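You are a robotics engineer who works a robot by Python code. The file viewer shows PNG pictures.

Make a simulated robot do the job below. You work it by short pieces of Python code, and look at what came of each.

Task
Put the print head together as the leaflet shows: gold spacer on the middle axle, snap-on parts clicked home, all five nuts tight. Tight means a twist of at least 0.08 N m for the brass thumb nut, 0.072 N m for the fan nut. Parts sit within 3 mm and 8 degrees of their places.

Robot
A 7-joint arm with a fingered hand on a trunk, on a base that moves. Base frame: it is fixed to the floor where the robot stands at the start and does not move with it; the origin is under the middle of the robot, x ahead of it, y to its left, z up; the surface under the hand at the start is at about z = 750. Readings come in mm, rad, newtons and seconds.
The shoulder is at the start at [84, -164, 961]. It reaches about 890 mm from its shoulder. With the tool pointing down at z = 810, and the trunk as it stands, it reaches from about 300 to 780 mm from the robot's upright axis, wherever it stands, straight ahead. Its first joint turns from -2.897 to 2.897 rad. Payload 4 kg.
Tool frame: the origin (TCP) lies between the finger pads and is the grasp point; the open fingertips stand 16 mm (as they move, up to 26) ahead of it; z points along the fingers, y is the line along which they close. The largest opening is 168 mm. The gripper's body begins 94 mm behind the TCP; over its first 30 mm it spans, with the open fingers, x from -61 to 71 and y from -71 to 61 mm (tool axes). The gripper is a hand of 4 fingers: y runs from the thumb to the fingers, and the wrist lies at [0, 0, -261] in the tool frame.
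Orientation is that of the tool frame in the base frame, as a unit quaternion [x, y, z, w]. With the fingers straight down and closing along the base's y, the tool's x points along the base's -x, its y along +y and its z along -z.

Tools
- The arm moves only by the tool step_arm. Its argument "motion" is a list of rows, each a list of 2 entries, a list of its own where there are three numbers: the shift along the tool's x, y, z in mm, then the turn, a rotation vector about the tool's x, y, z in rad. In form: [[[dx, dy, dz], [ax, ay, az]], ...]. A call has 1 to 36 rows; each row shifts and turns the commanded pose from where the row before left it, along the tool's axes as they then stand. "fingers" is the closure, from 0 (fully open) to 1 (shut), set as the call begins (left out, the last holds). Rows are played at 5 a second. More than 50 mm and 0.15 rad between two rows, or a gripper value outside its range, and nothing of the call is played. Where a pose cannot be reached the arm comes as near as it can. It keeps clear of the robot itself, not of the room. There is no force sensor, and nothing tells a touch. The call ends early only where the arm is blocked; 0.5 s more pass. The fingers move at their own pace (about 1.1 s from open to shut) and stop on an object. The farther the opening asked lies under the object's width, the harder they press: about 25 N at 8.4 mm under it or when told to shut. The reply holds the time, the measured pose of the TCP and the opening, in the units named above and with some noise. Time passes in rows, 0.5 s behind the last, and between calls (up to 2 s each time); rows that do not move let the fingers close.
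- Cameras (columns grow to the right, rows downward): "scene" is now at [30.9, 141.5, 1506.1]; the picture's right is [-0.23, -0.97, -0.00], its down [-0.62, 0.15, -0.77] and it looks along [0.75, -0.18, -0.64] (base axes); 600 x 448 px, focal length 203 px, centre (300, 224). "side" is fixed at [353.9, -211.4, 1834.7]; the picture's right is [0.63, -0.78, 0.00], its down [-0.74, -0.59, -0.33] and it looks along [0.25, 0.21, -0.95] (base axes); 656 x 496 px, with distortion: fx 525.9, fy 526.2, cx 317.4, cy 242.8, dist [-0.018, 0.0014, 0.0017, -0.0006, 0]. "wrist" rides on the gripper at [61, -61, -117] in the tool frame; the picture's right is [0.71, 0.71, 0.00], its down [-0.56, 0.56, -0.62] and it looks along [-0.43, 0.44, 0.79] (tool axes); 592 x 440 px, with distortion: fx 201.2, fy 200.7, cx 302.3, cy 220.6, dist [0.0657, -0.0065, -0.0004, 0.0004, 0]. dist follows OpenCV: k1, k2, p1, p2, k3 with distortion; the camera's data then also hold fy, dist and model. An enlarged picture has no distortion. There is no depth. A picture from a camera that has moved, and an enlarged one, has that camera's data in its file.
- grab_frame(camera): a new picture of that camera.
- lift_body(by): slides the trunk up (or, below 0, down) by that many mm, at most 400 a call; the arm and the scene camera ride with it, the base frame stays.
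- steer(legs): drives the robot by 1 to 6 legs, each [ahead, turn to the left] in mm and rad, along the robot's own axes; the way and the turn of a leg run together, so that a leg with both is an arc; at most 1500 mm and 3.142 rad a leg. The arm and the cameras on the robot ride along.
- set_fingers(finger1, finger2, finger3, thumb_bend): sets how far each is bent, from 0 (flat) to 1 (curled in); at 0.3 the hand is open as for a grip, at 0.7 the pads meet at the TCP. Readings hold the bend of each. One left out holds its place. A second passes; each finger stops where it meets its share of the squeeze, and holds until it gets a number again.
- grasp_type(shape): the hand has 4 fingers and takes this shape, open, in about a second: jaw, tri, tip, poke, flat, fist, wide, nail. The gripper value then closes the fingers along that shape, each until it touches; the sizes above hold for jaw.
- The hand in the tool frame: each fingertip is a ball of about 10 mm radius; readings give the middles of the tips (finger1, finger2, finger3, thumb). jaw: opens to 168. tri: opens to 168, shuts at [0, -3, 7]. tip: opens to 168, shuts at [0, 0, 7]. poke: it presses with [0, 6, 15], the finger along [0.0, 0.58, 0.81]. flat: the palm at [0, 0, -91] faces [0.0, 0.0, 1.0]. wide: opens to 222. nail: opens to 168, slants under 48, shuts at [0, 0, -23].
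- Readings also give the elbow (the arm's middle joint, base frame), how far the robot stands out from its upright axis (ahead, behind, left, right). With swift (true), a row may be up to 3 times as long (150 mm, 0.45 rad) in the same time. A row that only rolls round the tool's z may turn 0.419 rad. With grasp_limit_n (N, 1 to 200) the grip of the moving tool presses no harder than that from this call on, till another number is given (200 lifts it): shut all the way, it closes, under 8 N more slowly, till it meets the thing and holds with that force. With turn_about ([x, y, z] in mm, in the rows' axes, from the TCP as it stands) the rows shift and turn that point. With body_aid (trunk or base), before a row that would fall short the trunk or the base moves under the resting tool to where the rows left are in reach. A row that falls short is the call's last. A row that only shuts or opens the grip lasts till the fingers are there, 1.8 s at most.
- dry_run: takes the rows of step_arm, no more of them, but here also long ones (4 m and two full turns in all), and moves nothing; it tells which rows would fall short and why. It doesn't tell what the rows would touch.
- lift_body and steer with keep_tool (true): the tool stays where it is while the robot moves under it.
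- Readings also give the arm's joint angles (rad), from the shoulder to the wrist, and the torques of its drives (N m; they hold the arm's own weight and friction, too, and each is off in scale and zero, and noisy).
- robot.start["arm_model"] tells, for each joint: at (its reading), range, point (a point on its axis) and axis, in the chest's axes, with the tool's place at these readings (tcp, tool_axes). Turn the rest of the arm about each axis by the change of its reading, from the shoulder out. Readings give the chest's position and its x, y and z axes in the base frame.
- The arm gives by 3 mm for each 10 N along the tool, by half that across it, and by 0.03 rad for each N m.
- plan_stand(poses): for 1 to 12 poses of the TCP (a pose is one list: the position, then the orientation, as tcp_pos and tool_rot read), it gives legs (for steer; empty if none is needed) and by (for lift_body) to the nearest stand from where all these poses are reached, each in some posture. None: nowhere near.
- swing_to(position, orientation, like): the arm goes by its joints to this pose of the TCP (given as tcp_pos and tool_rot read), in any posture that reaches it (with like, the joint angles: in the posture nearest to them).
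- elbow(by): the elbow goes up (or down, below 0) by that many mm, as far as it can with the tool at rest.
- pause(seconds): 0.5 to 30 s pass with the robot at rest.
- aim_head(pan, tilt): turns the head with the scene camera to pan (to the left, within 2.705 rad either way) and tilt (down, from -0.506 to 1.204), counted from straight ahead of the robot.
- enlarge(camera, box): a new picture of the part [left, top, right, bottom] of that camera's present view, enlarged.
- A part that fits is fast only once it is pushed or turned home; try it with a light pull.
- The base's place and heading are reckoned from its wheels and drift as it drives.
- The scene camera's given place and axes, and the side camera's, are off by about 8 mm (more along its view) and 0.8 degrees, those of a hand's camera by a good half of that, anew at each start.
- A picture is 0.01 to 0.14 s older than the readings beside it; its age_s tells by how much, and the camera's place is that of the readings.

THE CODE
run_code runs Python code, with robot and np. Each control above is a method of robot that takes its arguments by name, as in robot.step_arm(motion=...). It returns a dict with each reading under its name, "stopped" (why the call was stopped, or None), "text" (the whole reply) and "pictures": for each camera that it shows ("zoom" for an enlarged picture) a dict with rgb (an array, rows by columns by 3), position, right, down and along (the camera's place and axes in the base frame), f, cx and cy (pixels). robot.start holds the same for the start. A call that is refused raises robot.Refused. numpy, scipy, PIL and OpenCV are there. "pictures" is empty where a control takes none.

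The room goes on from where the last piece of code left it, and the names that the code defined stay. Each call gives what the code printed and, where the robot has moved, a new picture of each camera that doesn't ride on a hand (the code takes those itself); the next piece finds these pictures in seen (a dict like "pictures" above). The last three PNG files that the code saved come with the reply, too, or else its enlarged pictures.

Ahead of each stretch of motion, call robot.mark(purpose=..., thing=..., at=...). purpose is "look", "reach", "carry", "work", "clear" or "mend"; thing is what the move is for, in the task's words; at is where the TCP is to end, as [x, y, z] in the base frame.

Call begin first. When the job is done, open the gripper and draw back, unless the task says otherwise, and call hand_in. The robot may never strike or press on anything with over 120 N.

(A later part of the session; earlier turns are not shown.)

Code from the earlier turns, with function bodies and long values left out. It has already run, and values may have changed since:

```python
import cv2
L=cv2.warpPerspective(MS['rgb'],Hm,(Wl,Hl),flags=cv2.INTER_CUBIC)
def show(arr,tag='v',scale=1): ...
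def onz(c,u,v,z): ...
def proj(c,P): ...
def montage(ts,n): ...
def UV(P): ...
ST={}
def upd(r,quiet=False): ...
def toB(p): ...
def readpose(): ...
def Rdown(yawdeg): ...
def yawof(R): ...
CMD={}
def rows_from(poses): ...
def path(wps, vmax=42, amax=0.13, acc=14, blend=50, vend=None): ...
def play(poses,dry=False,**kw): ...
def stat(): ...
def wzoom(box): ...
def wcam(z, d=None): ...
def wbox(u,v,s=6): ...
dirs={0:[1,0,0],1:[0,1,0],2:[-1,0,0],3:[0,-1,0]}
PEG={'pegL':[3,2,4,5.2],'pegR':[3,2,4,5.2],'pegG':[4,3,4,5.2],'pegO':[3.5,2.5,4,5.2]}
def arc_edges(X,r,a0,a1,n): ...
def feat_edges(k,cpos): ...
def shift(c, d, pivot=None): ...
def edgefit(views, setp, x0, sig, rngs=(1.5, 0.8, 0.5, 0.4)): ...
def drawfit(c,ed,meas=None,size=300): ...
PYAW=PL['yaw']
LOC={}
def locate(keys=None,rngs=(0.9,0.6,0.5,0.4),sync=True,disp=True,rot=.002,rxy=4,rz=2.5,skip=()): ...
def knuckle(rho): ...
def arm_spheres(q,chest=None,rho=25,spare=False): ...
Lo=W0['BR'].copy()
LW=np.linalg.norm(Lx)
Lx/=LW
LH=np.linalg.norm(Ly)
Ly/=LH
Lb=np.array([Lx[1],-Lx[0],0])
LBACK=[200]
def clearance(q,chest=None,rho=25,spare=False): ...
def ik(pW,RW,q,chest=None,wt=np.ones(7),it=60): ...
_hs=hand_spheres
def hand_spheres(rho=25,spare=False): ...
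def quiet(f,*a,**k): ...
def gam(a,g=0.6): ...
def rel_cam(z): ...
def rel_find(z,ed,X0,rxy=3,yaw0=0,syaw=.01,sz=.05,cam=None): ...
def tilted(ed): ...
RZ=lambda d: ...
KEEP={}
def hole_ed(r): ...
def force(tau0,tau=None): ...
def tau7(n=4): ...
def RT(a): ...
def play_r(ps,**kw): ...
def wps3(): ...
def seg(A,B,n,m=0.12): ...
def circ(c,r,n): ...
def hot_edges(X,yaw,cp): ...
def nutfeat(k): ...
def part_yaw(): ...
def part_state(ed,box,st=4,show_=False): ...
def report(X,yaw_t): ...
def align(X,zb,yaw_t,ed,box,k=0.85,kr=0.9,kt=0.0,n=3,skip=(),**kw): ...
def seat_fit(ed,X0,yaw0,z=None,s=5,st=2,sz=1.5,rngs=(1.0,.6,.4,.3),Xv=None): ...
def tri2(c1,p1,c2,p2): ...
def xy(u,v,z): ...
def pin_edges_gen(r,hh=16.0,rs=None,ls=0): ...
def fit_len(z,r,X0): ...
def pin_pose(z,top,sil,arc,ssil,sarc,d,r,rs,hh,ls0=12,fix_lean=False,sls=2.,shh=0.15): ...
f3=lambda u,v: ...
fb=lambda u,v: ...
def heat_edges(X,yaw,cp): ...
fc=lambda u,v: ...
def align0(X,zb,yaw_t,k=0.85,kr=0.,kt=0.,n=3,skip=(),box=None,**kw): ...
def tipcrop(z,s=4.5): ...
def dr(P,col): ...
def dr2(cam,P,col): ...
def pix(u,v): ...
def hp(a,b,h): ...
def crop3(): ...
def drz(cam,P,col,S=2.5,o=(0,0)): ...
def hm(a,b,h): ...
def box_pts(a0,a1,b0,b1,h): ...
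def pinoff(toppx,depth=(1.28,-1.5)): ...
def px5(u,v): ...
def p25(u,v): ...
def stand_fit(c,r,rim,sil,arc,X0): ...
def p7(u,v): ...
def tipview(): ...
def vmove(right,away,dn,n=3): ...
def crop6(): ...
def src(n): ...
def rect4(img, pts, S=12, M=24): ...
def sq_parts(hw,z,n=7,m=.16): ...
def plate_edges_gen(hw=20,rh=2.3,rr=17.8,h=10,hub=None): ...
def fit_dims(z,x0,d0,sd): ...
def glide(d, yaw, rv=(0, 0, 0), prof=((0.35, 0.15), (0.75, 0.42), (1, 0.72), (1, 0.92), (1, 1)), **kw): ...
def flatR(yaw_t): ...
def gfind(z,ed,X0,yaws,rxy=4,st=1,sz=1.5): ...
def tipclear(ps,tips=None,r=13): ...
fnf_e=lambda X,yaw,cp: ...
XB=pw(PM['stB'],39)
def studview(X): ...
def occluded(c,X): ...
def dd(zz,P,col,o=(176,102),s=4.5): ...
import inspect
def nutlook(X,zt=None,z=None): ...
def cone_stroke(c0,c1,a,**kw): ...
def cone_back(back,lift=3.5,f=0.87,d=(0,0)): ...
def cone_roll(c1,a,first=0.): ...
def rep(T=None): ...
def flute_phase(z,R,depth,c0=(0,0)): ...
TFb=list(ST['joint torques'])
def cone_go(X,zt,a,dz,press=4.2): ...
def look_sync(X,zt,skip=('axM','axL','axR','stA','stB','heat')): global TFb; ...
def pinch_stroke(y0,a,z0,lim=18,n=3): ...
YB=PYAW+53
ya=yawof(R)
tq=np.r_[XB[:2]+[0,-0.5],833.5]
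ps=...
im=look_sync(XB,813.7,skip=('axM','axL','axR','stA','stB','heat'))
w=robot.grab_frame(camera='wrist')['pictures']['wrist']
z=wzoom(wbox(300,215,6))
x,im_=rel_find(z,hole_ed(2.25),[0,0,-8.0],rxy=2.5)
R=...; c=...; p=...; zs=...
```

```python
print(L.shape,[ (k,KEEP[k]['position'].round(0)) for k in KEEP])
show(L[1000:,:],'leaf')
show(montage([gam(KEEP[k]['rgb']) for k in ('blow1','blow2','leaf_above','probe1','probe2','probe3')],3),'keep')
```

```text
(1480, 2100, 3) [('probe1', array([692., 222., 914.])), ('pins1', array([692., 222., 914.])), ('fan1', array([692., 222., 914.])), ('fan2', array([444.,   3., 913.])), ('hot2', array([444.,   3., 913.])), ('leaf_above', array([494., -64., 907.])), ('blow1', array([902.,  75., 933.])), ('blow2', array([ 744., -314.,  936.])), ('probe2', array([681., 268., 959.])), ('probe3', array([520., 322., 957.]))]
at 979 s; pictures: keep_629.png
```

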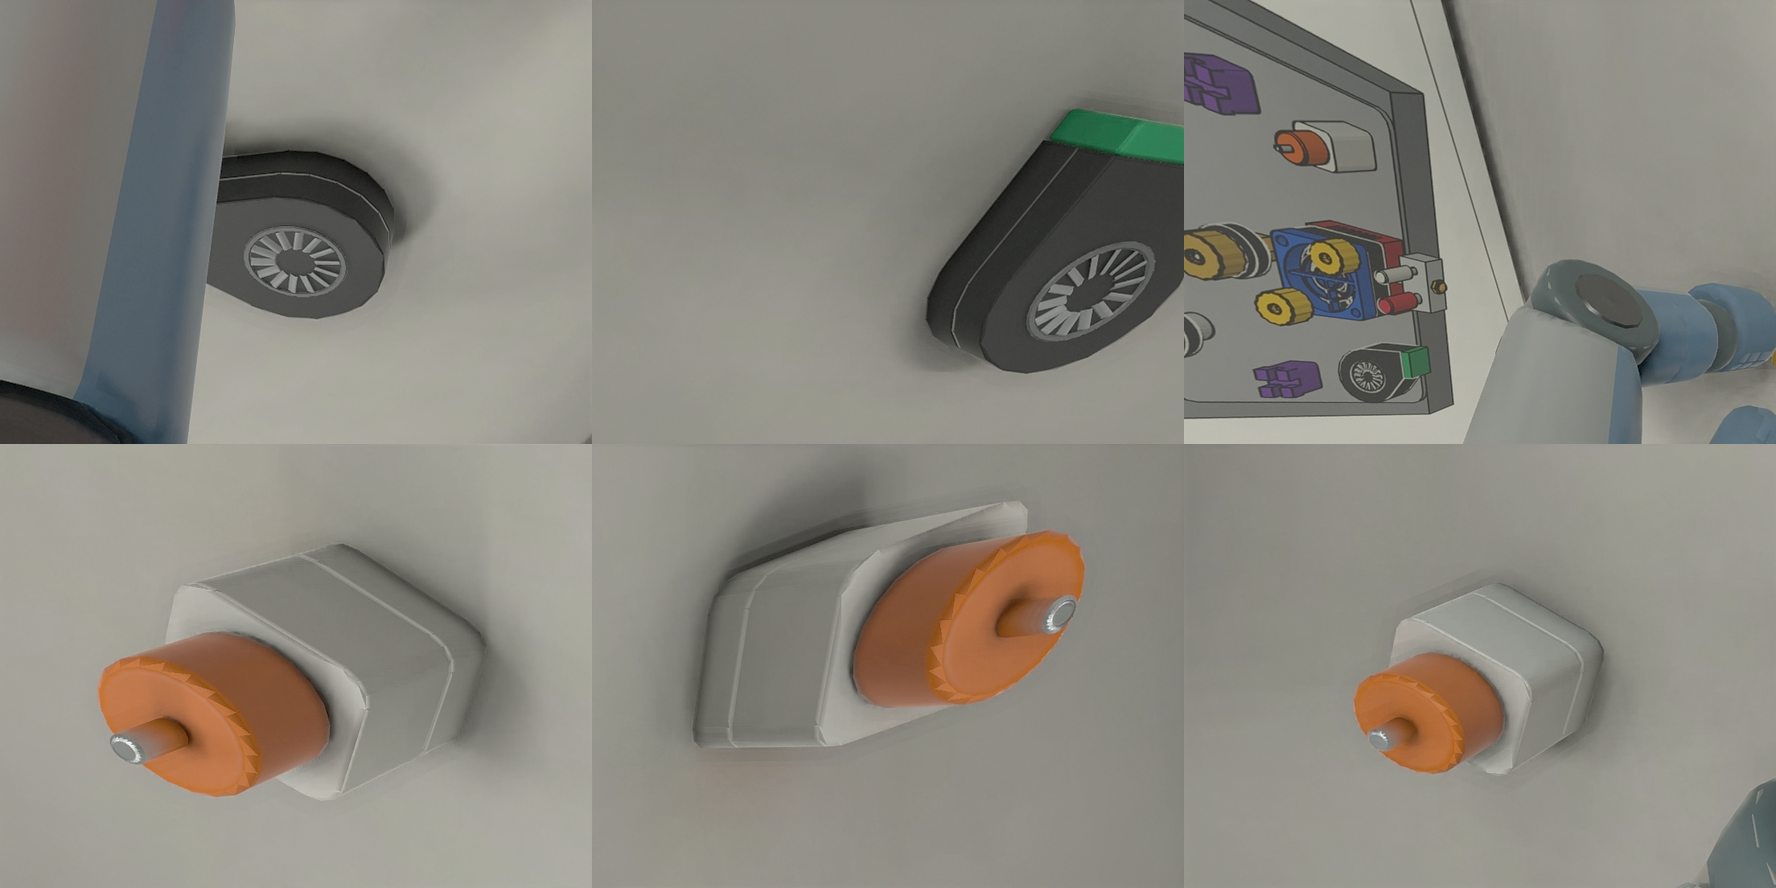

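```python
show(L[1000:,0:1500],'leaf'); show(cv2.resize(L[1000:,1400:2100],None,fx=2,fy=2,interpolation=cv2.INTER_CUBIC),'leaf')
zb_=robot.enlarge(camera='side',box=[405,180,470,229])['pictures']['zoom']; show(gam(zb_['rgb']),'blow')
```

```text
at 979 s; pictures: leaf_630.png, leaf_631.png, blow_632.png
```

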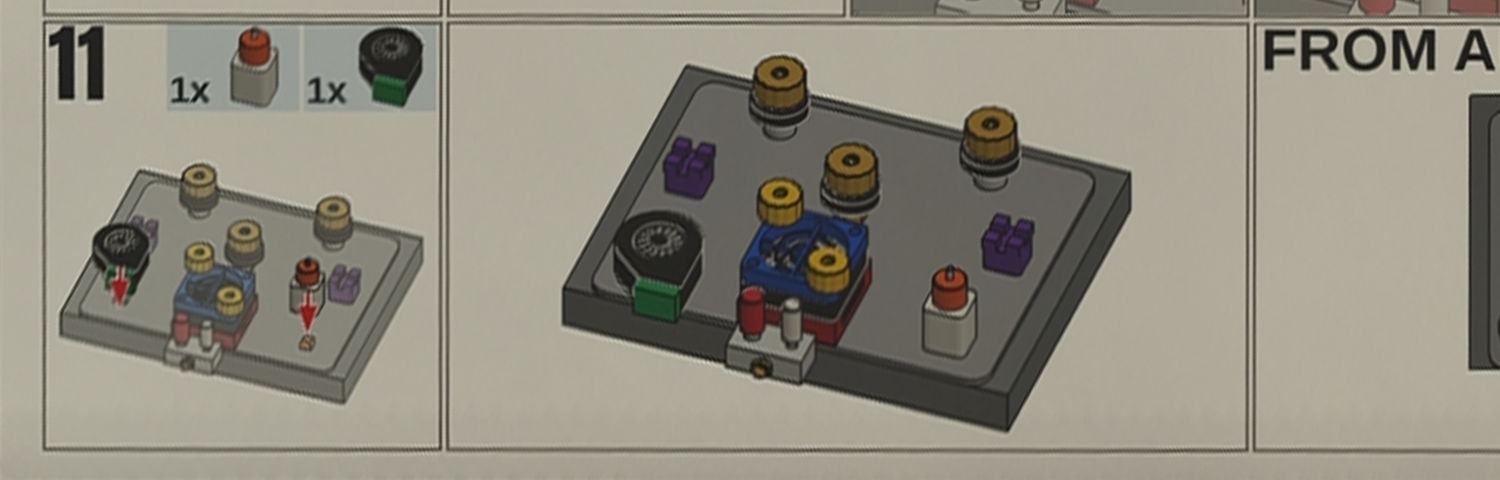

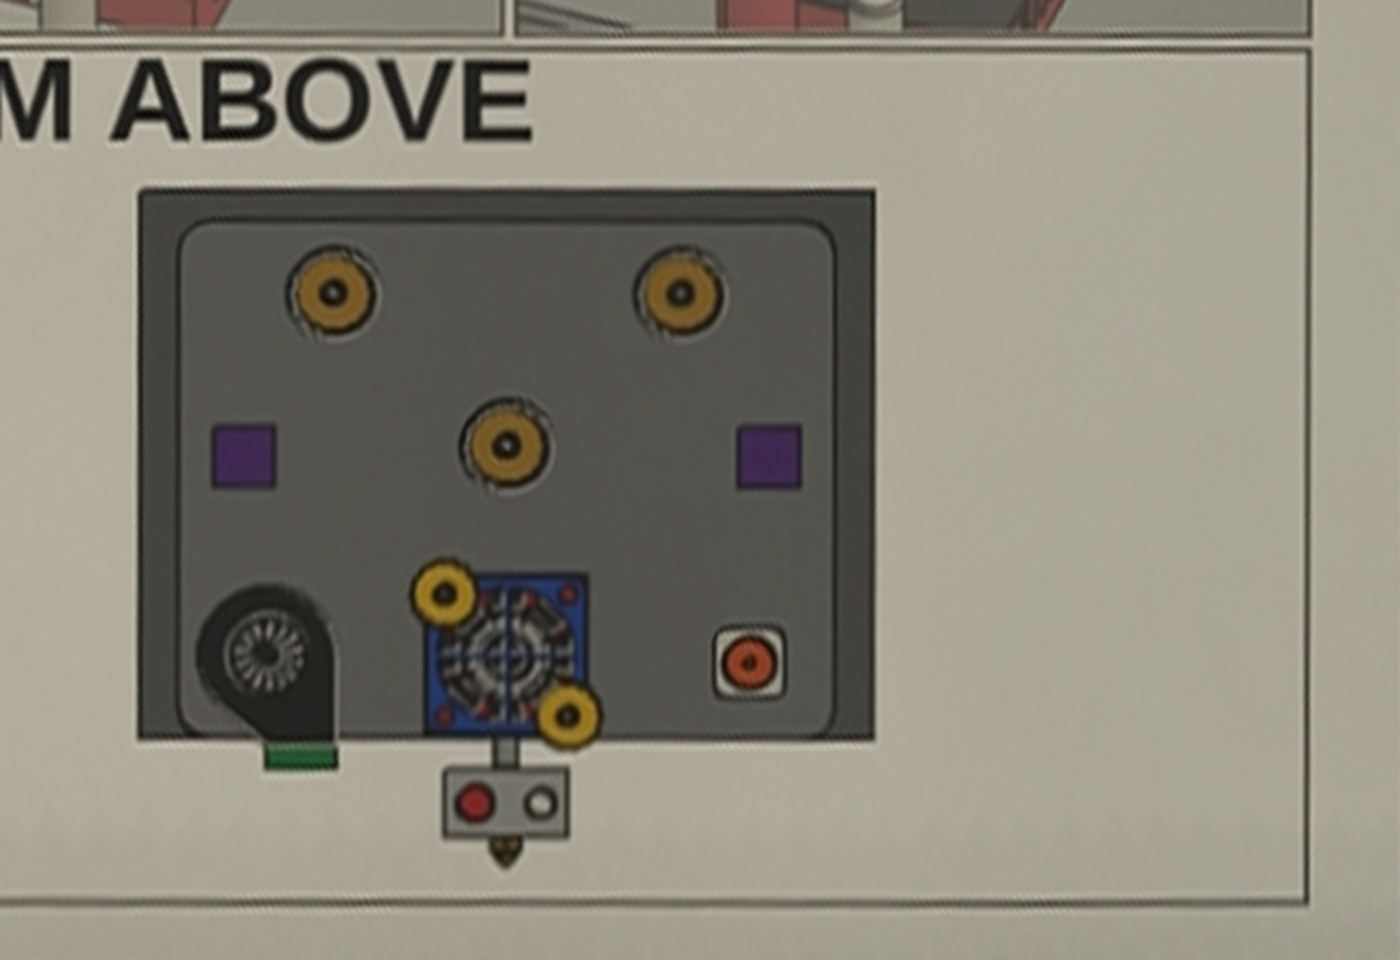

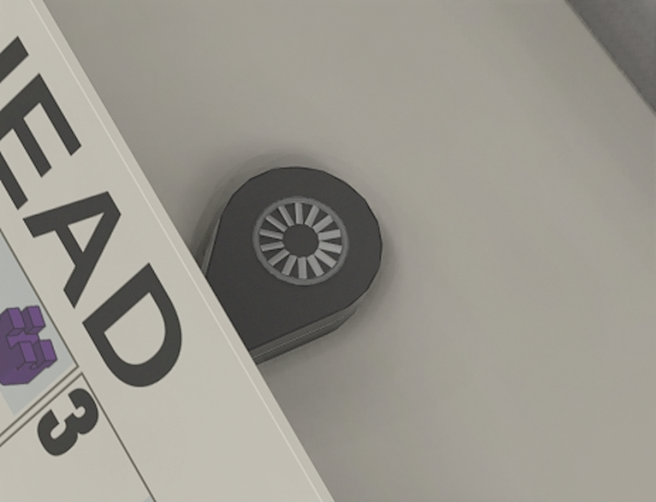

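```python
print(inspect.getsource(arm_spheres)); print(dirs, LBACK, LW, LH, Lo, Lx, Ly, Lb, hand_spheres is _hs)
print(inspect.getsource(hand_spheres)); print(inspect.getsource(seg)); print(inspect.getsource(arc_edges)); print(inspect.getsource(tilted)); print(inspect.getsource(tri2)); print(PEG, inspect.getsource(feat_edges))
# probe: triangulate pin top and corners
P1,P2,P3=KEEP['probe1'],KEEP['probe2'],KEEP['probe3']
print('pin top',tri2(P2,(1061-592,614-444),P3,(1381-1184,741-444)))
```

```text
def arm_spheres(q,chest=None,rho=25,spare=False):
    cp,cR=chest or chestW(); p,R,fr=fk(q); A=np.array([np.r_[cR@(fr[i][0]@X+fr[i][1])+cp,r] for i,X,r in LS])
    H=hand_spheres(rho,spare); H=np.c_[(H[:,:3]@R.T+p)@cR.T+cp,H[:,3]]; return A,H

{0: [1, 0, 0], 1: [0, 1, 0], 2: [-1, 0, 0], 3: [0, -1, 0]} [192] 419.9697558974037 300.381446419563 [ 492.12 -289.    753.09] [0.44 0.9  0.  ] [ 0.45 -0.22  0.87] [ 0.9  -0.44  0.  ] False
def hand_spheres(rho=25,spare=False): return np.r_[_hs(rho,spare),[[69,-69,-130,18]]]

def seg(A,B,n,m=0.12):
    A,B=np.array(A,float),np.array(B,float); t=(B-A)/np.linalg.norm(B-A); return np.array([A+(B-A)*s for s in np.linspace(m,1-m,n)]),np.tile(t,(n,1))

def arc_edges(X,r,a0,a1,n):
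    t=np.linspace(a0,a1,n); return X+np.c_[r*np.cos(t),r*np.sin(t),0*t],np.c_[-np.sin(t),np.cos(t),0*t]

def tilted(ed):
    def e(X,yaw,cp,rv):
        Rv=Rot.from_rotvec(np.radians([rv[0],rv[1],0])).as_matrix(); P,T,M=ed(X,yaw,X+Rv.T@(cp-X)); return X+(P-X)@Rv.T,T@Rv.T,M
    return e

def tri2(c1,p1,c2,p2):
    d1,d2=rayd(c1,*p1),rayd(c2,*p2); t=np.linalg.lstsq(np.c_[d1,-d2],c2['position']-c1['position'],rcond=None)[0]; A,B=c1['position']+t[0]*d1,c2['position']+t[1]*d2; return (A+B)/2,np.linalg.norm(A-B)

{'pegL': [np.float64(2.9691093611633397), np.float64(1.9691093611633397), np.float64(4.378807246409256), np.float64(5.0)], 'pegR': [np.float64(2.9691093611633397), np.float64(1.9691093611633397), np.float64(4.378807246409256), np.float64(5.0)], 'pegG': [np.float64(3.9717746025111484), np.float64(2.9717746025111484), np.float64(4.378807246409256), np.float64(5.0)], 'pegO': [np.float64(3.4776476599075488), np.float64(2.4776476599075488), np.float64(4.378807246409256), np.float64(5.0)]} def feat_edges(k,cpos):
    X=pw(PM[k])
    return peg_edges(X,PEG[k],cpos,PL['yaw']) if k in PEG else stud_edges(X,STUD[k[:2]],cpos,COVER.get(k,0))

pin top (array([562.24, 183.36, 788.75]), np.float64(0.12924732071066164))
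at 979 s; pictures: none, as the robot has not moved
```

```python
def rect(c,X,yaw,half=36,s=10,z=None):
    g=np.arange(-half*s,half*s)/s; A,B=np.meshgrid(g,-g); P=np.r_[X[:2],X[2] if z is None else z]+np.c_[A.ravel(),B.ravel(),0*A.ravel()]@RZ(yaw).T
    uv=proj(c,P).astype(np.float32); im=cv2.remap(gam(c['rgb']),uv[:,0].reshape(A.shape),uv[:,1].reshape(A.shape),cv2.INTER_CUBIC)
    for k in range(-30,31,10):
        col=(255,255,0) if k==0 else (0,160,255)
        for t_ in range(0,2*half*s,10): im[t_,(half+k)*s]=col; im[(half+k)*s,t_]=col
    return im
BC=np.array([874.6,-120.9,766.3]); BY=-26.7
b2=KEEP['blow2']; b1=KEEP['blow1']
X2=onz(b2,1090-592,291,766.3); X1=onz(b1,296,261,766.3); print(X1,X2,tri2(b1,(296,261),b2,(1090-592,291)))
show(np.hstack([rect(b1,X1,BY),rect(b2,X2,BY)]),'rect')
```

```text
[ 879.6 -114.7  766.3] [ 874.1  -126.03  766.3 ] (array([ 878.56, -120.3 ,  761.11]), np.float64(0.8525581226490664))
at 979 s; pictures: rect_633.png
```

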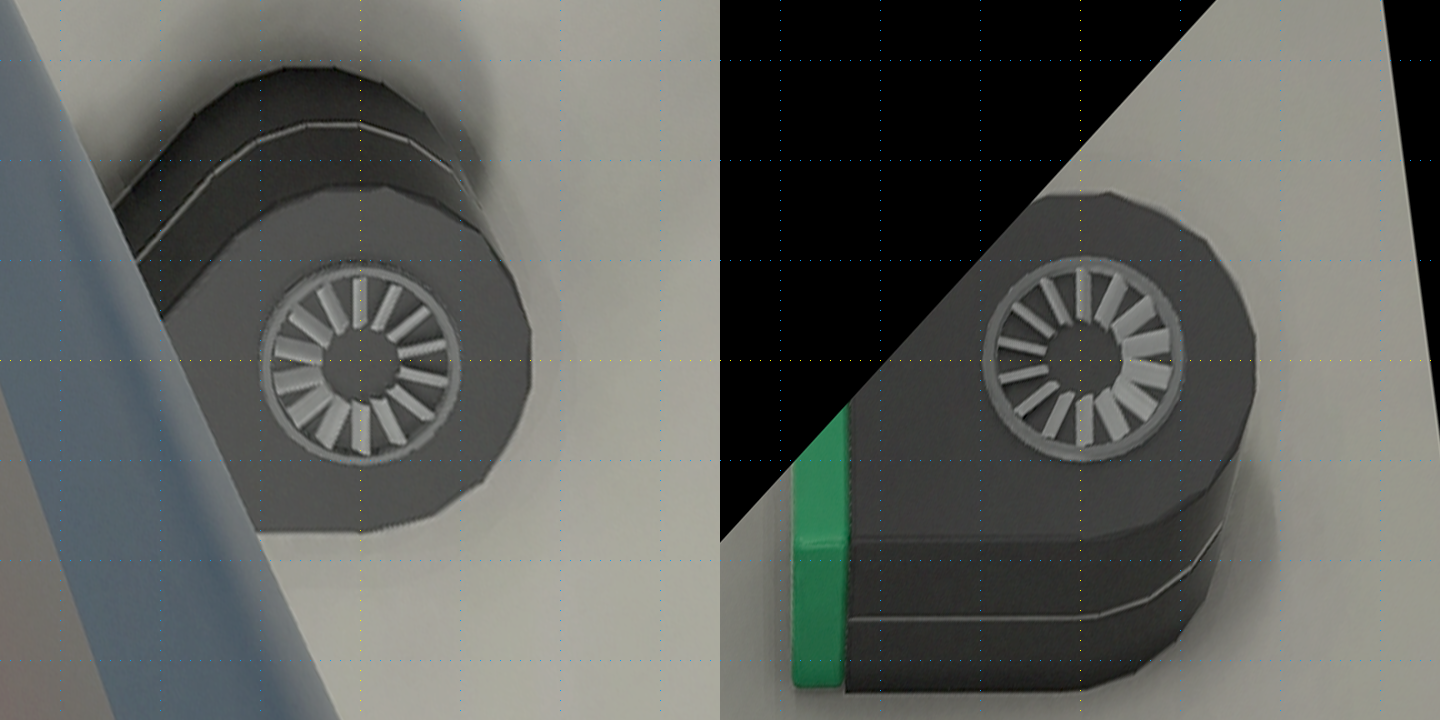

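```python
RHO=[None]
_hs_old=hand_spheres
def hand_spheres(rho=25,spare=False):
    if RHO[0] is None: return _hs_old(rho,spare)
    out=[]
    for i,e in dirs.items():
        e=np.array(e,float); b,k,t=knuckle(RHO[0][i]) if RHO[0][i]<100 else (np.array([40,-92.]),np.array([84,-50.]),np.array([124,-13.]))
        for A,B,r in ((b,k,15),(k,t,13)):
            for s_ in np.linspace(0,1,6): q=A+(B-A)*s_; out.append(np.r_[e*q[0]+[0,0,q[1]],r])
        out.append(np.r_[e*k[0]+[0,0,k[1]],17]); out.append(np.r_[e*36+[0,0,-118],24])
    out+=[[0,0,-125,42],[0,0,-160,36],[0,0,-185,36],[0,0,-210,36],[61,-61,-119,16],[50,-50,-140,14],[35,-35,-158,14],[69,-69,-130,18]]
    return np.array(out,float)
RHO[0]=[31,31,124,31]
BC=np.array([878.,-120.5,762.8]); YBL=BY+142-180; print(UV(BC),YBL)
Csave=(CMD['p'].copy(),CMD['R'].copy()); CMD['p']=np.r_[CMD['p'][:2]+[8,0],856]
for name,wps in (('corr',[(xy(600,490,910),0),(xy(770,450,960),-35),(xy(855,390,1010),YBL),(xy(862,190,1010),YBL),(np.r_[BC[:2],812],YBL)]),
                 ('over',[(xy(560,470,950),5),(xy(720,330,1075),-35),(xy(858,190,1075),YBL),(np.r_[BC[:2],812],YBL)])):
    ps=path(wps,vmax=48,acc=14,blend=80,vend=6,amax=0.145); print(name,len(ps)); q=np.array(ST['joint angles']); cl=[]
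    for p_,R_ in ps+[(np.r_[BC[:2],767],Rdown(YBL))]:
        q,e=ik(p_,R_,q); cl.append(np.r_[clearance(q,None,25),e])
    cl=np.array(cl); print(cl.T.round(0),q.round(2))
CMD['p'],CMD['R']=Csave
```

```text
[868.21 177.79] -64.7
corr 22
[[276. 263. 243. 222. 203. 189. 180. 179. 183. 186. 193. 201. 204. 204. 204. 190. 157. 123.  95.  75.  64.  60.  32.]
 [401. 381. 347. 309. 271. 233. 195. 160. 129. 103.  80.  60.  50.  49.  51.  52.  52.  50.  50.  49.  48.  48.  48.]
 [127. 116. 100.  84.  68.  53.  39.  28.  20.  13.   7. -12.  -0.   7.  13.  21.  44.  53.  38.  28.  21.  19.  -0.]
 [387. 372. 351. 315. 273. 232. 192. 156. 125.  99.  79.  61.  51.  47.  46.  44.  42.  40.  39.  38.  38.  37.  37.]
 [  0.   0.   0.   0.   0.   0.   0.   0.   0.   0.   0.   0.   0.   0.   0.   0.   0.   0.   0.   0.   0.   0.   0.]] [ 0.91 -1.28  0.96  1.45  0.    0.72  1.17]
over 21
[[278. 269. 255. 239. 225. 216. 215. 222. 233. 244. 248. 252. 250. 229. 192. 155. 122.  94.  74.  63.  59.  31.]
 [403. 388. 361. 331. 301. 273. 245. 217. 190. 161. 133. 106.  79.  60.  54.  53.  51.  50.  49.  48.  48.  48.]
 [128. 120. 110.  99.  89.  83.  80.  75.  44.  34.  40.  39.  51.  30.  22.  45.  52.  38.  27.  21.  19.  -0.]
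 [389. 379. 363. 338. 305. 273. 242. 212. 183. 153. 124.  96.  69.  50.  44.  43.  41.  39.  38.  38.  37.  37.]
 [  0.   0.   0.   0.   0.   0.   0.   0.   0.   0.   0.   0.   0.   0.   0.   0.   0.   0.   0.   0.   0.   0.]] [ 0.92 -1.29  0.97  1.45  0.    0.73  1.17]
at 979 s; pictures: none, as the robot has not moved
```

```python
robot.mark(purpose='clear',thing='first fan nut',at=list(toB(np.r_[XB[:2]+[8,0],860.])))
p,R=CMD['p'].copy(),CMD['R'].copy()
play_r([(p+[0,0,6],R),(p+[0,0,15],R),(p+[2,0,28],R),(p+[8,0,42],R)])
upd(robot.set_fingers(finger1=0.60,finger2=0.60,finger3=0.548,thumb_bend=0.60)); stat(); print(ST['fingertips'],ST['bend'],ST['shape'])
LOC['bias']=np.array([-2.,0.3,1.0]); quiet(locate,sync=False,disp=False,skip=('axM','axL','axR','stA','stB','heat')); print(LOC['p'],LOC['rms'])
w=robot.grab_frame(camera='wrist')['pictures']['wrist']; z=wzoom(wbox(305,170,5)); show(montage([gam(w['rgb']),gam(z['rgb'])],2))
CMD['p']=readpose()[0].copy(); RHO[0]=[31,31,42,31]
wps=[(xy(600,490,915),0),(xy(775,450,960),-35),(xy(858,390,1000),YBL),(xy(864,190,995),YBL),(np.r_[BC[:2],812],YBL)]
ps=path(wps,vmax=48,acc=14,blend=80,vend=6,amax=0.145); print(len(ps)); q=np.array(ST['joint angles']); cl=[]
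for p_,R_ in ps+[(np.r_[BC[:2],767],Rdown(YBL))]:
    q,e=ik(p_,R_,q); cl.append(np.r_[clearance(q,None,25),e])
cl=np.array(cl); print(cl.T.round(0),q.round(2)); print(robot.dry_run(motion=rows_from(ps))['text'])
```

```text
t 982.0 read-cmd [ 0.04 -0.18 -0.13] [-0.12  0.36  0.1 ] cmd [609.49 315.   860.6 ] 26.9 w 79.9 tips [-0.4, 22.1, 6.2] [-0.2, -29.5, 6.2] 
 q [0.415, -2.04, 0.654, 1.644, -0.009, 0.846, 0.827] tau [-0.2, -0.02, -13.6, -4.9, -0.04, 0.03, 0.03] chest z 1099.6
[[88.9, 0.8, 9.7], [-0.4, 22.1, 6.2], [-88.7, 0.4, 9.2], [-0.2, -29.5, 6.2]] [0.31, 0.64, 0.31, 0.6] fingers
[609.36 315.57 859.38] 0.7714119022039309
22
[[278. 265. 246. 225. 206. 191. 182. 180. 182. 183. 188. 194. 196. 194. 193. 184. 155. 123.  95.  75.  64.  60.  32.]
 [401. 381. 348. 310. 272. 234. 196. 161. 129. 102.  80.  60.  48.  46.  48.  50.  50.  50.  49.  49.  48.  48.  48.]
 [183. 173. 158. 141. 124. 107.  92.  80.  71.  63.  55.  45.  34.  40.  43.  43.  56.  64.  69.  58.  51.  49.  30.]
 [421. 398. 360. 317. 275. 234. 193. 156. 124.  98.  78.  60.  49.  45.  44.  42.  41.  39.  38.  38.  37.  37.  37.]
 [  0.   0.   0.   0.   0.   0.   0.   0.   0.   0.   0.   0.   0.   0.   0.   0.   0.   0.   0.   0.   0.   0.   0.]] [ 0.9  -1.28  0.96  1.46  0.    0.72  1.17]
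every row is in reach
fingertips at the last pose, as now bent (base frame): [[961.0, -77.0, 803.0], [891.0, -135.0, 808.0], [801.0, -154.0, 804.0], [868.0, -88.0, 806.0]]
at 982 s; pictures: scene, side, loc_634.png, v_635.png
```

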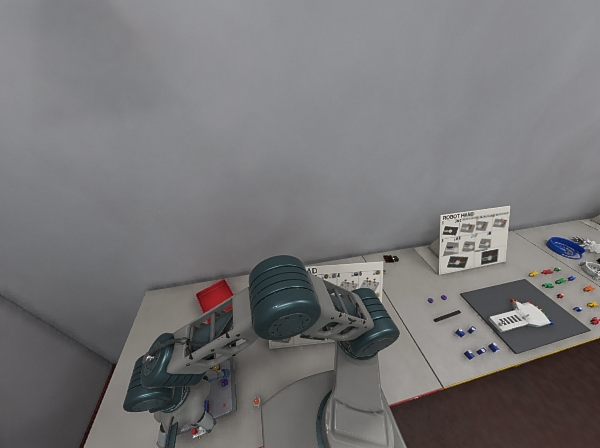

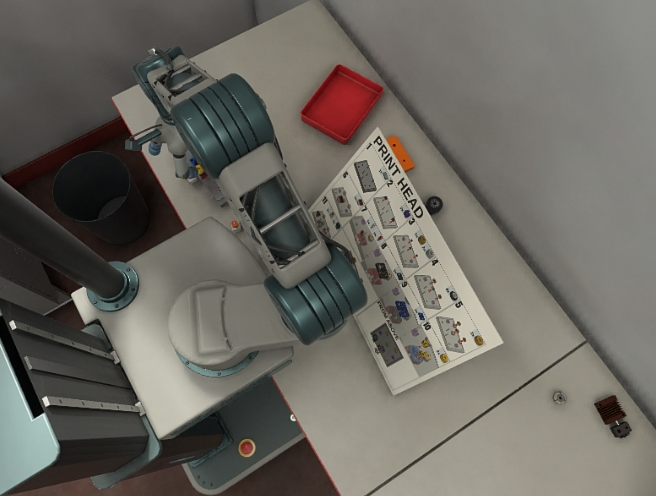

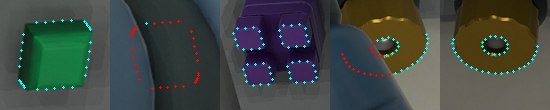

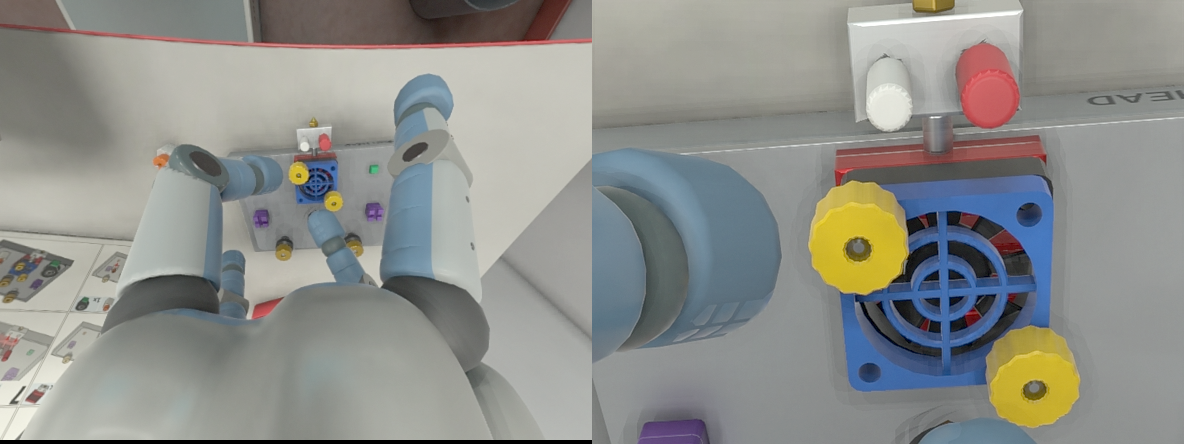

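```python
r=robot.grab_frame(camera='wrist'); print(r['text']); show(gam(r['pictures']['wrist']['rgb']),'now')
```

```text
taken
at 982 s; pictures: now_636.png
```

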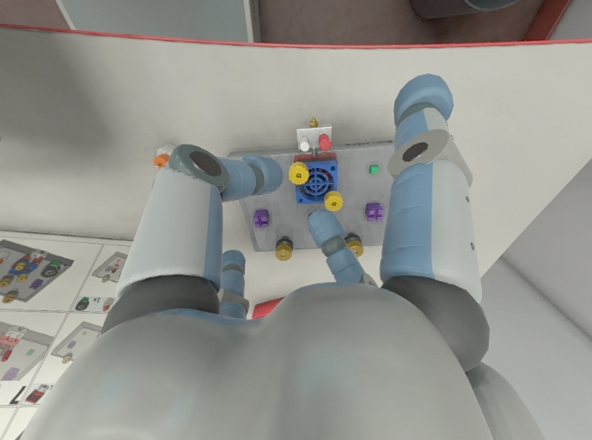

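```python
robot.mark(purpose='reach',thing='blower',at=list(toB(np.r_[BC[:2],767])))
upd(robot.set_fingers(finger1=0.60,finger2=0.60,finger3=0.548,thumb_bend=0.60)); print(ST['fingertips'],ST['bend'],ST['shape'])
```

```text
[[60.4, 0.1, 15.4], [-0.2, 29.9, 6.7], [-78.9, -0.3, 12.6], [-1.0, -30.9, 7.1]] [0.45, 0.6, 0.36, 0.6] fingers
at 983 s; pictures: scene, side
```

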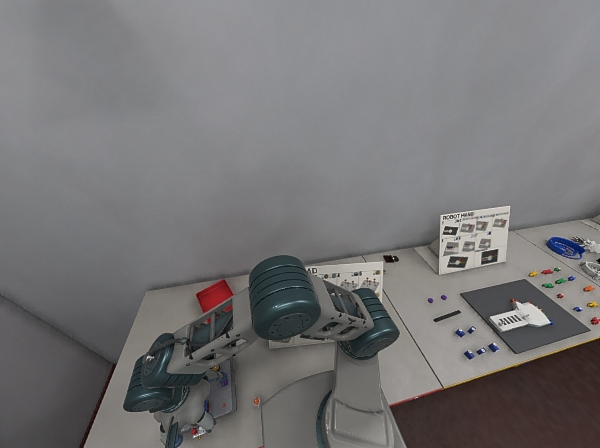

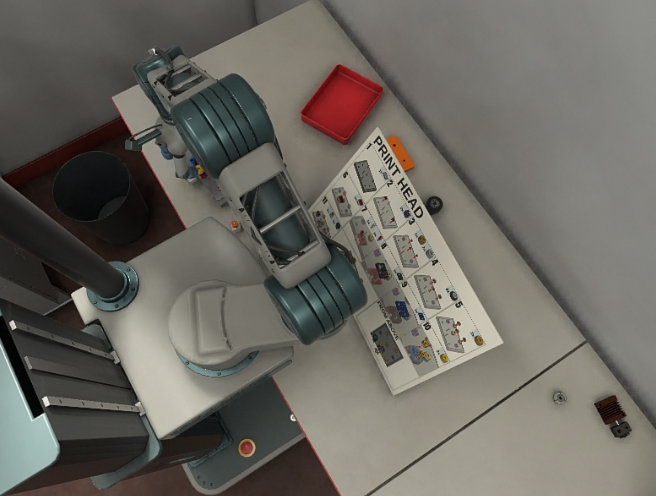

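```python
upd(robot.set_fingers(finger1=0.605,finger3=0.27)); print(ST['fingertips'],ST['bend'],ST['shape'])
_kn=knuckle
RHO[0]=[31,31,99,31]; print(knuckle(99))
wps=[(xy(600,495,915),0),(xy(780,470,965),-35),(xy(862,410,1020),YBL),(xy(870,190,1020),YBL),(np.r_[BC[:2]+[2,-1],815],YBL)]
ps=path(wps,vmax=48,acc=14,blend=80,vend=6,amax=0.145); print(len(ps)); q=np.array(ST['joint angles']); cl=[]
for p_,R_ in ps+[(np.r_[BC[:2],767],Rdown(YBL))]:
    q,e=ik(p_,R_,q); cl.append(np.r_[clearance(q,None,25),e])
cl=np.array(cl); print(cl.T.round(0),q.round(2)); print(robot.dry_run(motion=rows_from(ps))['text'])
```

```text
[[47.0, 0.7, 14.7], [-0.2, 29.9, 6.7], [-96.8, -0.2, 5.6], [-1.0, -30.9, 7.1]] [0.51, 0.6, 0.27, 0.6] fingers
(array([ 40., -92.]), array([ 73.96, -37.77]), array([102.8,   8.3]))
23
[[278. 266. 248. 228. 212. 200. 194. 192. 191. 195. 201. 208. 213. 214. 216. 214. 195. 161. 126.  98.  78.  67.  63.  32.]
 [401. 381. 348. 310. 272. 234. 195. 158. 125.  98.  76.  56.  43.  41.  42.  44.  45.  46.  46.  46.  46.  46.  46.  48.]
 [141. 131. 117. 103.  90.  78.  70.  65.  61.  56.  50.  36.  16.  21.  28.  35.  48.  59.  61.  46.  34.  28.  25.   3.]
 [402. 386. 360. 317. 275. 233. 192. 153. 121.  94.  74.  57.  45.  41.  39.  37.  36.  35.  35.  35.  35.  35.  35.  37.]
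 [  0.   0.   0.   0.   0.   0.   0.   0.   0.   0.   0.   0.   0.   0.   0.   0.   0.   0.   0.   0.   0.   0.   0.   0.]] [ 0.9  -1.27  0.96  1.47  0.    0.72  1.17]
every row is in reach
fingertips at the last pose, as now bent (base frame): [[925.0, -96.0, 802.0], [896.0, -144.0, 810.0], [795.0, -158.0, 812.0], [870.0, -89.0, 809.0]]
at 985 s; pictures: scene, side
```

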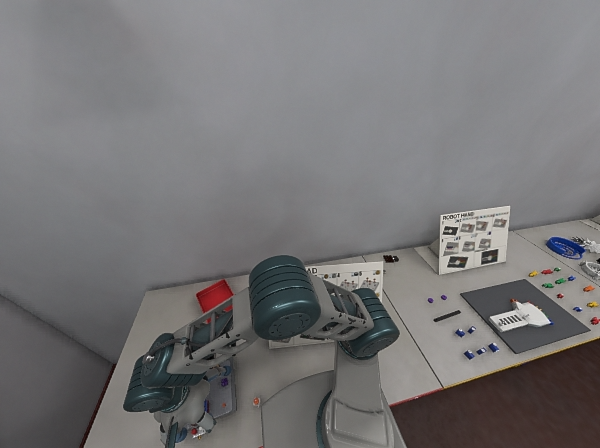

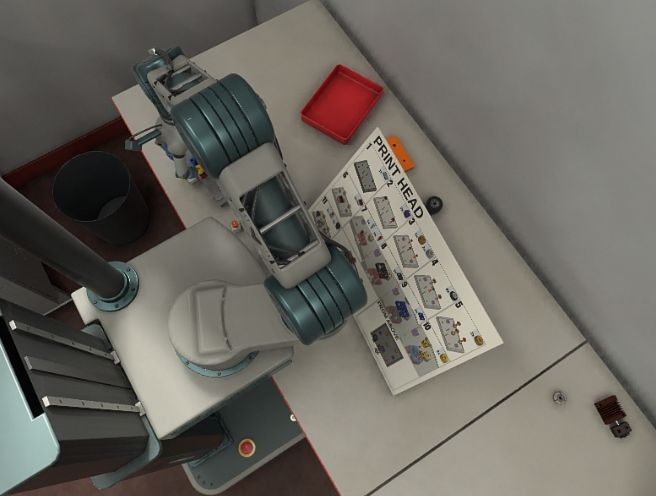

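```python
wps=[(xy(600,495,925),0),(xy(775,470,1000),-35),(xy(862,405,1055),YBL),(xy(871,190,1045),YBL),(np.r_[BC[:2]+[2,-1],815],YBL)]
ps=path(wps,vmax=48,acc=14,blend=80,vend=6,amax=0.145); print(len(ps)); q=np.array(ST['joint angles']); cl=[]
for p_,R_ in ps:
    q,e=ik(p_,R_,q); cl.append(np.r_[clearance(q,None,25),e])
cl=np.array(cl); print(cl.T[2:4].round(0),q.round(2)); t=robot.dry_run(motion=rows_from(ps))['text']; print(t)
assert t.startswith('every') and cl[:,:4].min()>=24
play(ps); stat(); print(ST['fingertips'],ST['bend'],clearance(np.array(ST['joint angles']),None,25))
w=robot.grab_frame(camera='wrist')['pictures']['wrist']; z=wzoom(wbox(300,170,4))
show(np.hstack([cv2.resize(gam(w['rgb']),(1184,880)),cv2.resize(gam(z['rgb']),(1184,888))[:880,200:984]]),'now')
```

```text
23
[[141. 131. 118. 105.  92.  81.  72.  66.  59.  52.  44.  31.  27.  33.  38.  40.  48.  59.  63.  46.  35.  28.  25.]
 [402. 385. 358. 315. 272. 230. 189. 151. 119.  93.  72.  54.  43.  40.  38.  36.  35.  35.  35.  35.  35.  35.  35.]] [ 0.91 -1.28  0.85  1.48  0.    0.82  1.17]
every row is in reach
fingertips at the last pose, as now bent (base frame): [[925.0, -96.0, 802.0], [896.0, -144.0, 809.0], [795.0, -158.0, 812.0], [870.0, -89.0, 809.0]]
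t 989.7 read-cmd [ 4.81  1.52 -0.89] [-0.22  0.16  0.65] cmd [ 880.  -121.5  815. ] -64.7 w 28.3 tips [-0.2, 29.9, 6.7] [-1.0, -30.9, 7.1] 
 q [0.901, -1.274, 0.86, 1.461, 0.005, 0.824, 1.157] tau [0.03, -0.18, -15.25, -4.62, -0.05, -0.06, 0.01] chest z 1101.3
[[31.1, 0.8, 6.6], [-0.2, 29.9, 6.7], [-96.8, -0.2, 5.6], [-1.0, -30.9, 7.1]] [0.6, 0.6, 0.27, 0.6] [64. 43. 28. 32.]
at 990 s; pictures: scene, side, now_637.png
```

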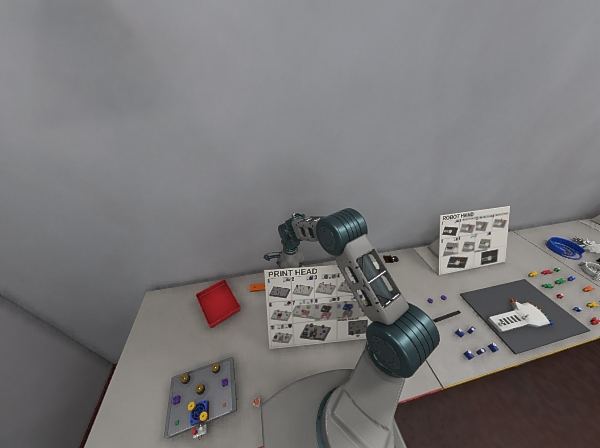

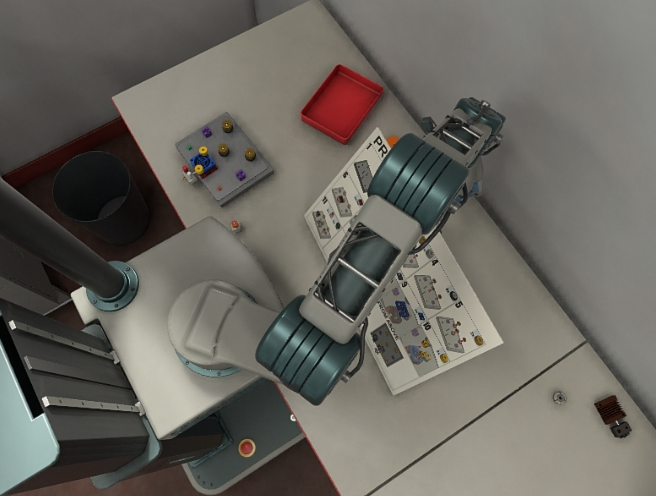

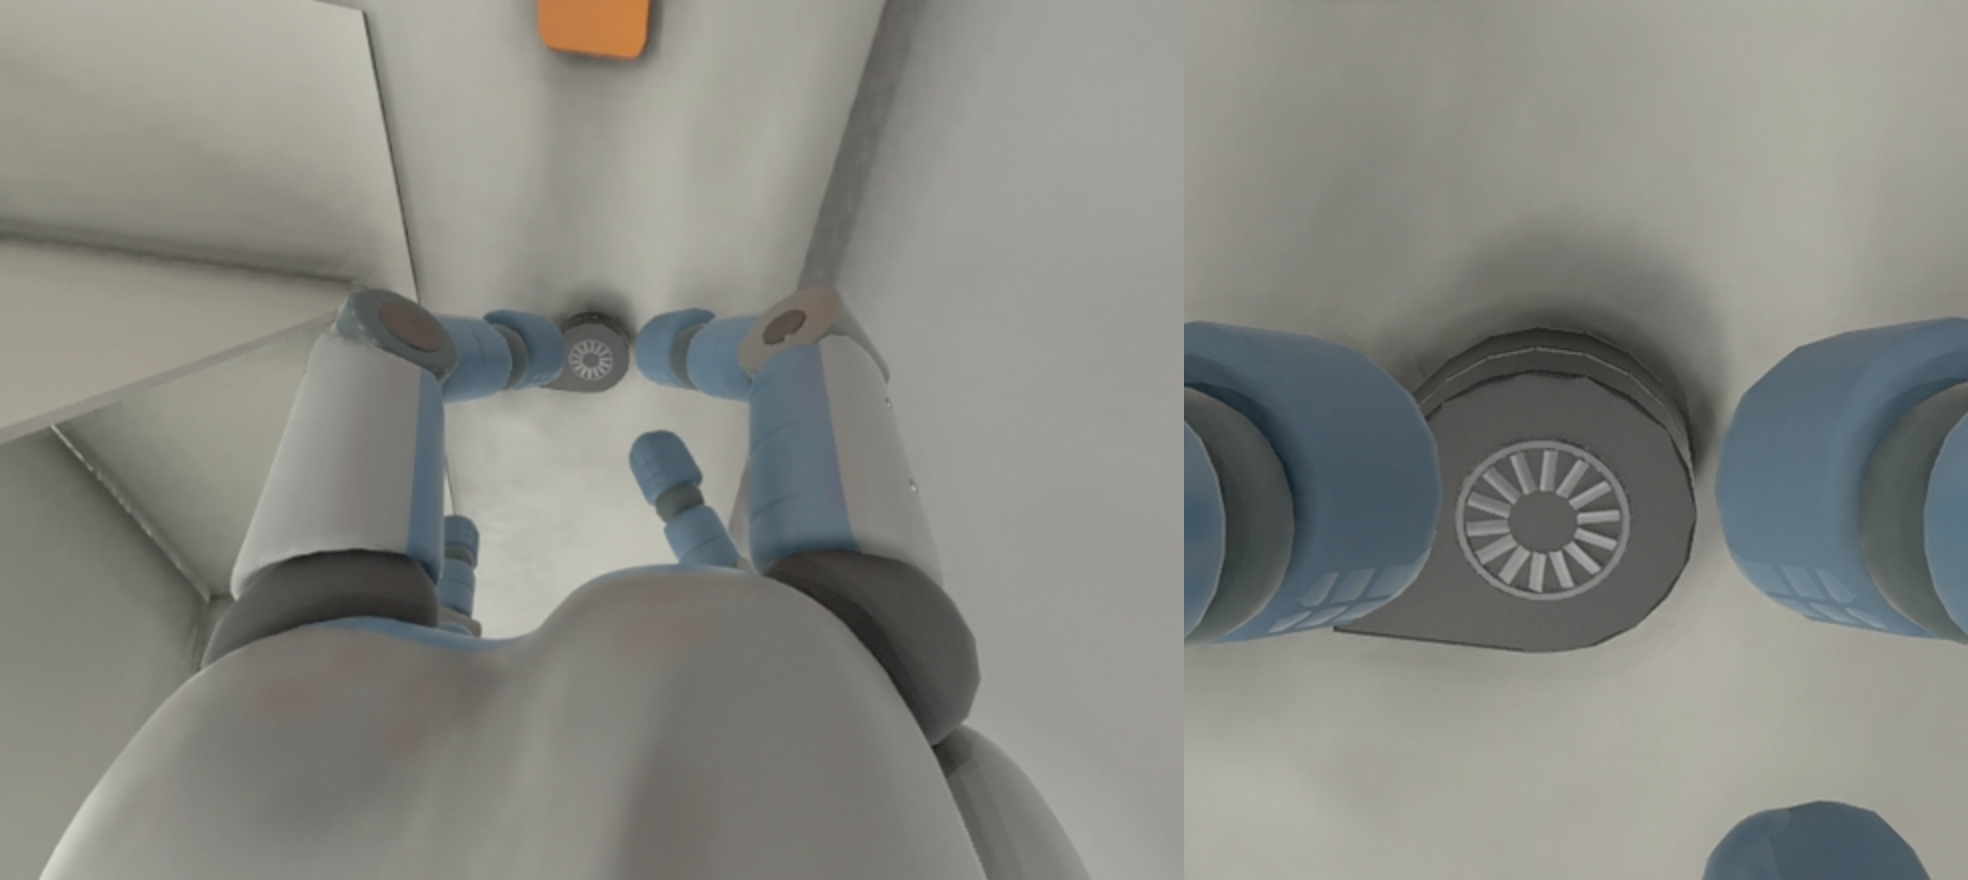

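```python
cw=wcam(w)
for px in ((182,6),(209,150),(226,255),(0,117),(180,142)): print(px,UV(onz(cw,*px,752.5)).round(0))
print('tcp',UV(readpose()[0]),readpose()[0],'f3',UV(readpose()[0]+readpose()[1]@np.array([-100,0,5])))
BH=13.0; BR=17.6
def bl_e(X,yaw,cp):
    Rz=RZ(yaw); c=Rz.T@(cp-X); parts=[]; O=np.zeros(3)
    parts.append(arc_edges(O+[0,0,0.3],9.9,0,2*np.pi*(1-1/24),24))
    a0,a1=-np.pi/2,np.radians(137.5); A=arc_edges(O-[0,0,.15],BR-.1,a0+.05,a1-.05,26); parts.append(A)
    parts.append(seg([0,-BR,-.15],[-23.3,-BR,-.15],12)); T1=np.array([BR*np.cos(a1),BR*np.sin(a1),-.15]); parts.append(seg(T1,T1+np.array([-np.sin(a1),np.cos(a1),0])*15.5,8))
    P=np.concatenate([q[0] for q in parts]); T=np.concatenate([q[1] for q in parts]); M=np.ones(len(P),bool)
    # bottom outline where the side faces the camera
    B=arc_edges(O-[0,0,BH-.2],BR,a0,a1,26); n=B[0]*[1,1,0]/BR; MB=((c-B[0])*n).sum(1)/np.linalg.norm(c)>0.2
    S1=seg([0,-BR,-BH+.2],[-23.3,-BR,-BH+.2],10); M1=np.full(10,(c[1]+BR)<-25)
    S2=seg(T1-[0,0,BH-.3],T1-[0,0,BH-.3]+np.array([-np.sin(a1),np.cos(a1),0])*15.5,8); M2=np.full(8,c@T1/BR-BR>25)
    P=np.r_[P,B[0],S1[0],S2[0]]; T=np.r_[T,B[1],S1[1],S2[1]]; M=np.r_[M,MB,M1,M2]
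    return X+P@Rz.T,T@Rz.T,M
rz=749.8+BH-readpose()[0][2]; z=wzoom(wbox(297,177,5))
x,im=rel_find(z,bl_e,np.r_[(BC-readpose()[0])[:2],rz],rxy=7,yaw0=BY,syaw=3,sz=0.3); show(cv2.resize(gam(im),None,fx=2,fy=2),'fit')
```

```text
(182, 6) [803. 287.]
(209, 150) [793. 203.]
(226, 255) [777.  68.]
(0, 117) [647. 223.]
(180, 142) [771. 209.]
tcp [874.46 180.54] [ 884.81 -119.98  814.11] f3 [804.17 109.39]
rel [ -4.32   1.57 -51.14 -25.63] along tool [-3.23 -3.26 51.14] n 68 rms 1.07
at 990 s; pictures: fit_638.png
```

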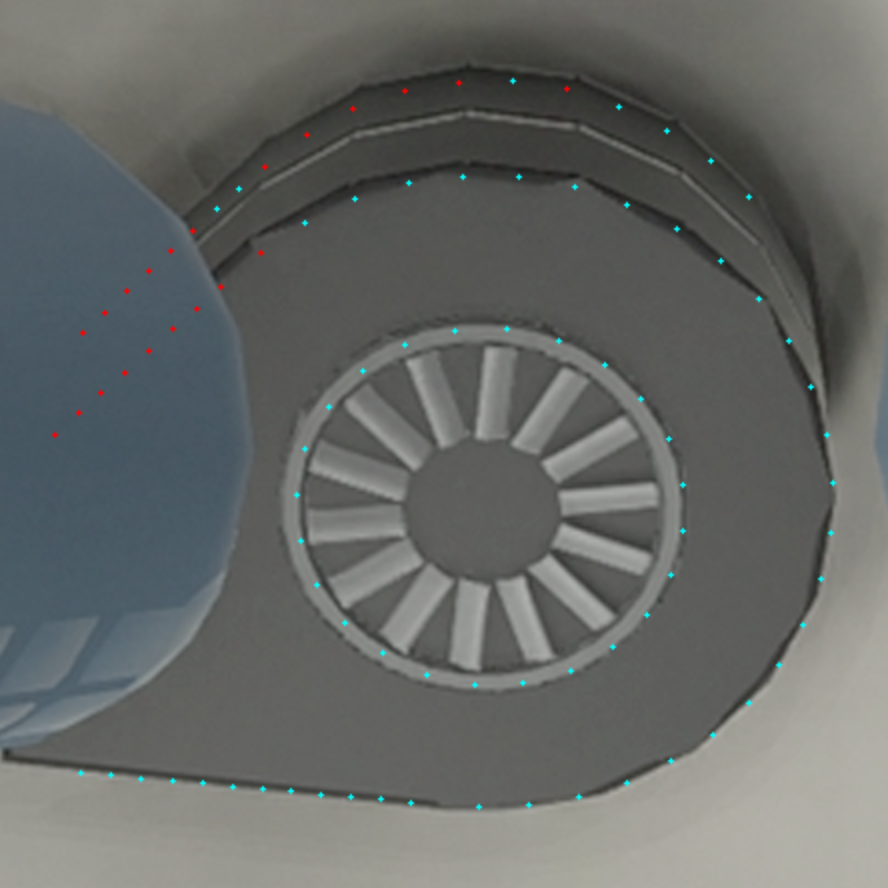

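```python
def bl_gen(BR=17.9,BH=13.0,RG=10.3):
    def ed(X,yaw,cp):
        Rz=RZ(yaw); c=Rz.T@(cp-X); parts=[]; O=np.zeros(3)
        parts.append(arc_edges(O+[0,0,0.2],RG,0,2*np.pi*(1-1/24),24))
        a0,a1=-np.pi/2,np.radians(137.5); parts.append(arc_edges(O-[0,0,.3],BR-.1,a0+.05,a1-.05,26))
        parts.append(seg([0,-BR,-.3],[-23.3,-BR,-.3],12)); T1=np.array([BR*np.cos(a1),BR*np.sin(a1),-.3]); e1=np.array([-np.sin(a1),np.cos(a1),0])
        P=np.concatenate([q[0] for q in parts]); T=np.concatenate([q[1] for q in parts]); M=np.ones(len(P),bool)
        B=arc_edges(O-[0,0,BH-.2],BR-.1,a0,a1,26); n=B[0]*[1,1,0]/BR; MB=((c-B[0])*n).sum(1)/np.linalg.norm(c)>0.2
        S1=seg([0,-BR,-BH+.2],[-23.3,-BR,-BH+.2],10); M1=np.full(10,(c[1]+BR)<-25)
        P=np.r_[P,B[0],S1[0]]; T=np.r_[T,B[1],S1[1]]; M=np.r_[M,MB,M1]
        return X+P@Rz.T,T@Rz.T,M
    return ed
def bl_dims(z,X0,yaw0):
    c=rel_cam(z); st_={}
    def setp(x): st_['x']=x
    e=lambda cp: bl_gen(*st_['x'][3:6])(np.r_[st_['x'][:2],X0[2]],st_['x'][2],cp)
    x,s,meas=edgefit([((lambda x:c),e,False)],setp,np.r_[X0[:2],yaw0,17.9,13.0,10.3],np.array([1,1,2,.5,1,.5]),rngs=(.7,.5,.4,.3)); print('x y yaw R H ring',x.round(2),'rms',np.sqrt(np.mean(s.fun**2)).round(2)); return x,drawfit(c,e,meas[0],800)
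xb,im=bl_dims(z,np.r_[x[:2]+[-.1,.2],rz],x[3])
CMD['p']=readpose()[0].copy(); p=CMD['p'].copy(); R=CMD['R']; d=np.r_[xb[0]*0.95,xb[1]*.95,782-p[2]]
play([(p+[d[0]*a,d[1]*a,d[2]*b],R) for a,b in ((.35,.2),(.75,.5),(1,.8),(1,1))]); stat(); print(clearance(np.array(ST['joint angles']),None,25)); TF0=np.array(ST['joint torques'])
z=wzoom(wbox(300,205,5)); rz=749.8+13-readpose()[0][2]; print(rz)
x,_=rel_find(z,bl_gen(*xb[3:6]),[0,0,rz],rxy=4,yaw0=xb[2],syaw=2,sz=0.1)
xb,im=bl_dims(z,x[:3],x[3]); show(np.hstack([cv2.resize(gam(z['rgb']),(1066,800)),gam(im)]),'fit')
```

```text
x y yaw R H ring [ -4.75   1.59 -26.96  17.95  14.33  10.14] rms 0.72
t 991.0 read-cmd [-1.18  1.22  1.11] [-0.19  0.05  0.43] cmd [ 880.29 -118.48  782.  ] -64.7 w 28.3 tips [-0.2, 29.9, 6.7] [-1.0, -30.9, 7.1] 
 q [0.897, -1.278, 0.92, 1.478, 0.005, 0.747, 1.164] tau [-0.69, 0.26, -14.82, -4.94, -0.02, -0.04, 0.06] chest z 1101.3
[41. 48.  9. 38.]
-20.309369717425625
rel [ -0.08  -1.69 -20.87 -27.08] along tool [-0.8   1.49 20.87] n 69 rms 0.77
x y yaw R H ring [ -0.08  -1.76 -26.76  17.81  14.78  10.14] rms 0.7
at 991 s; pictures: scene, side, fit_639.png
```

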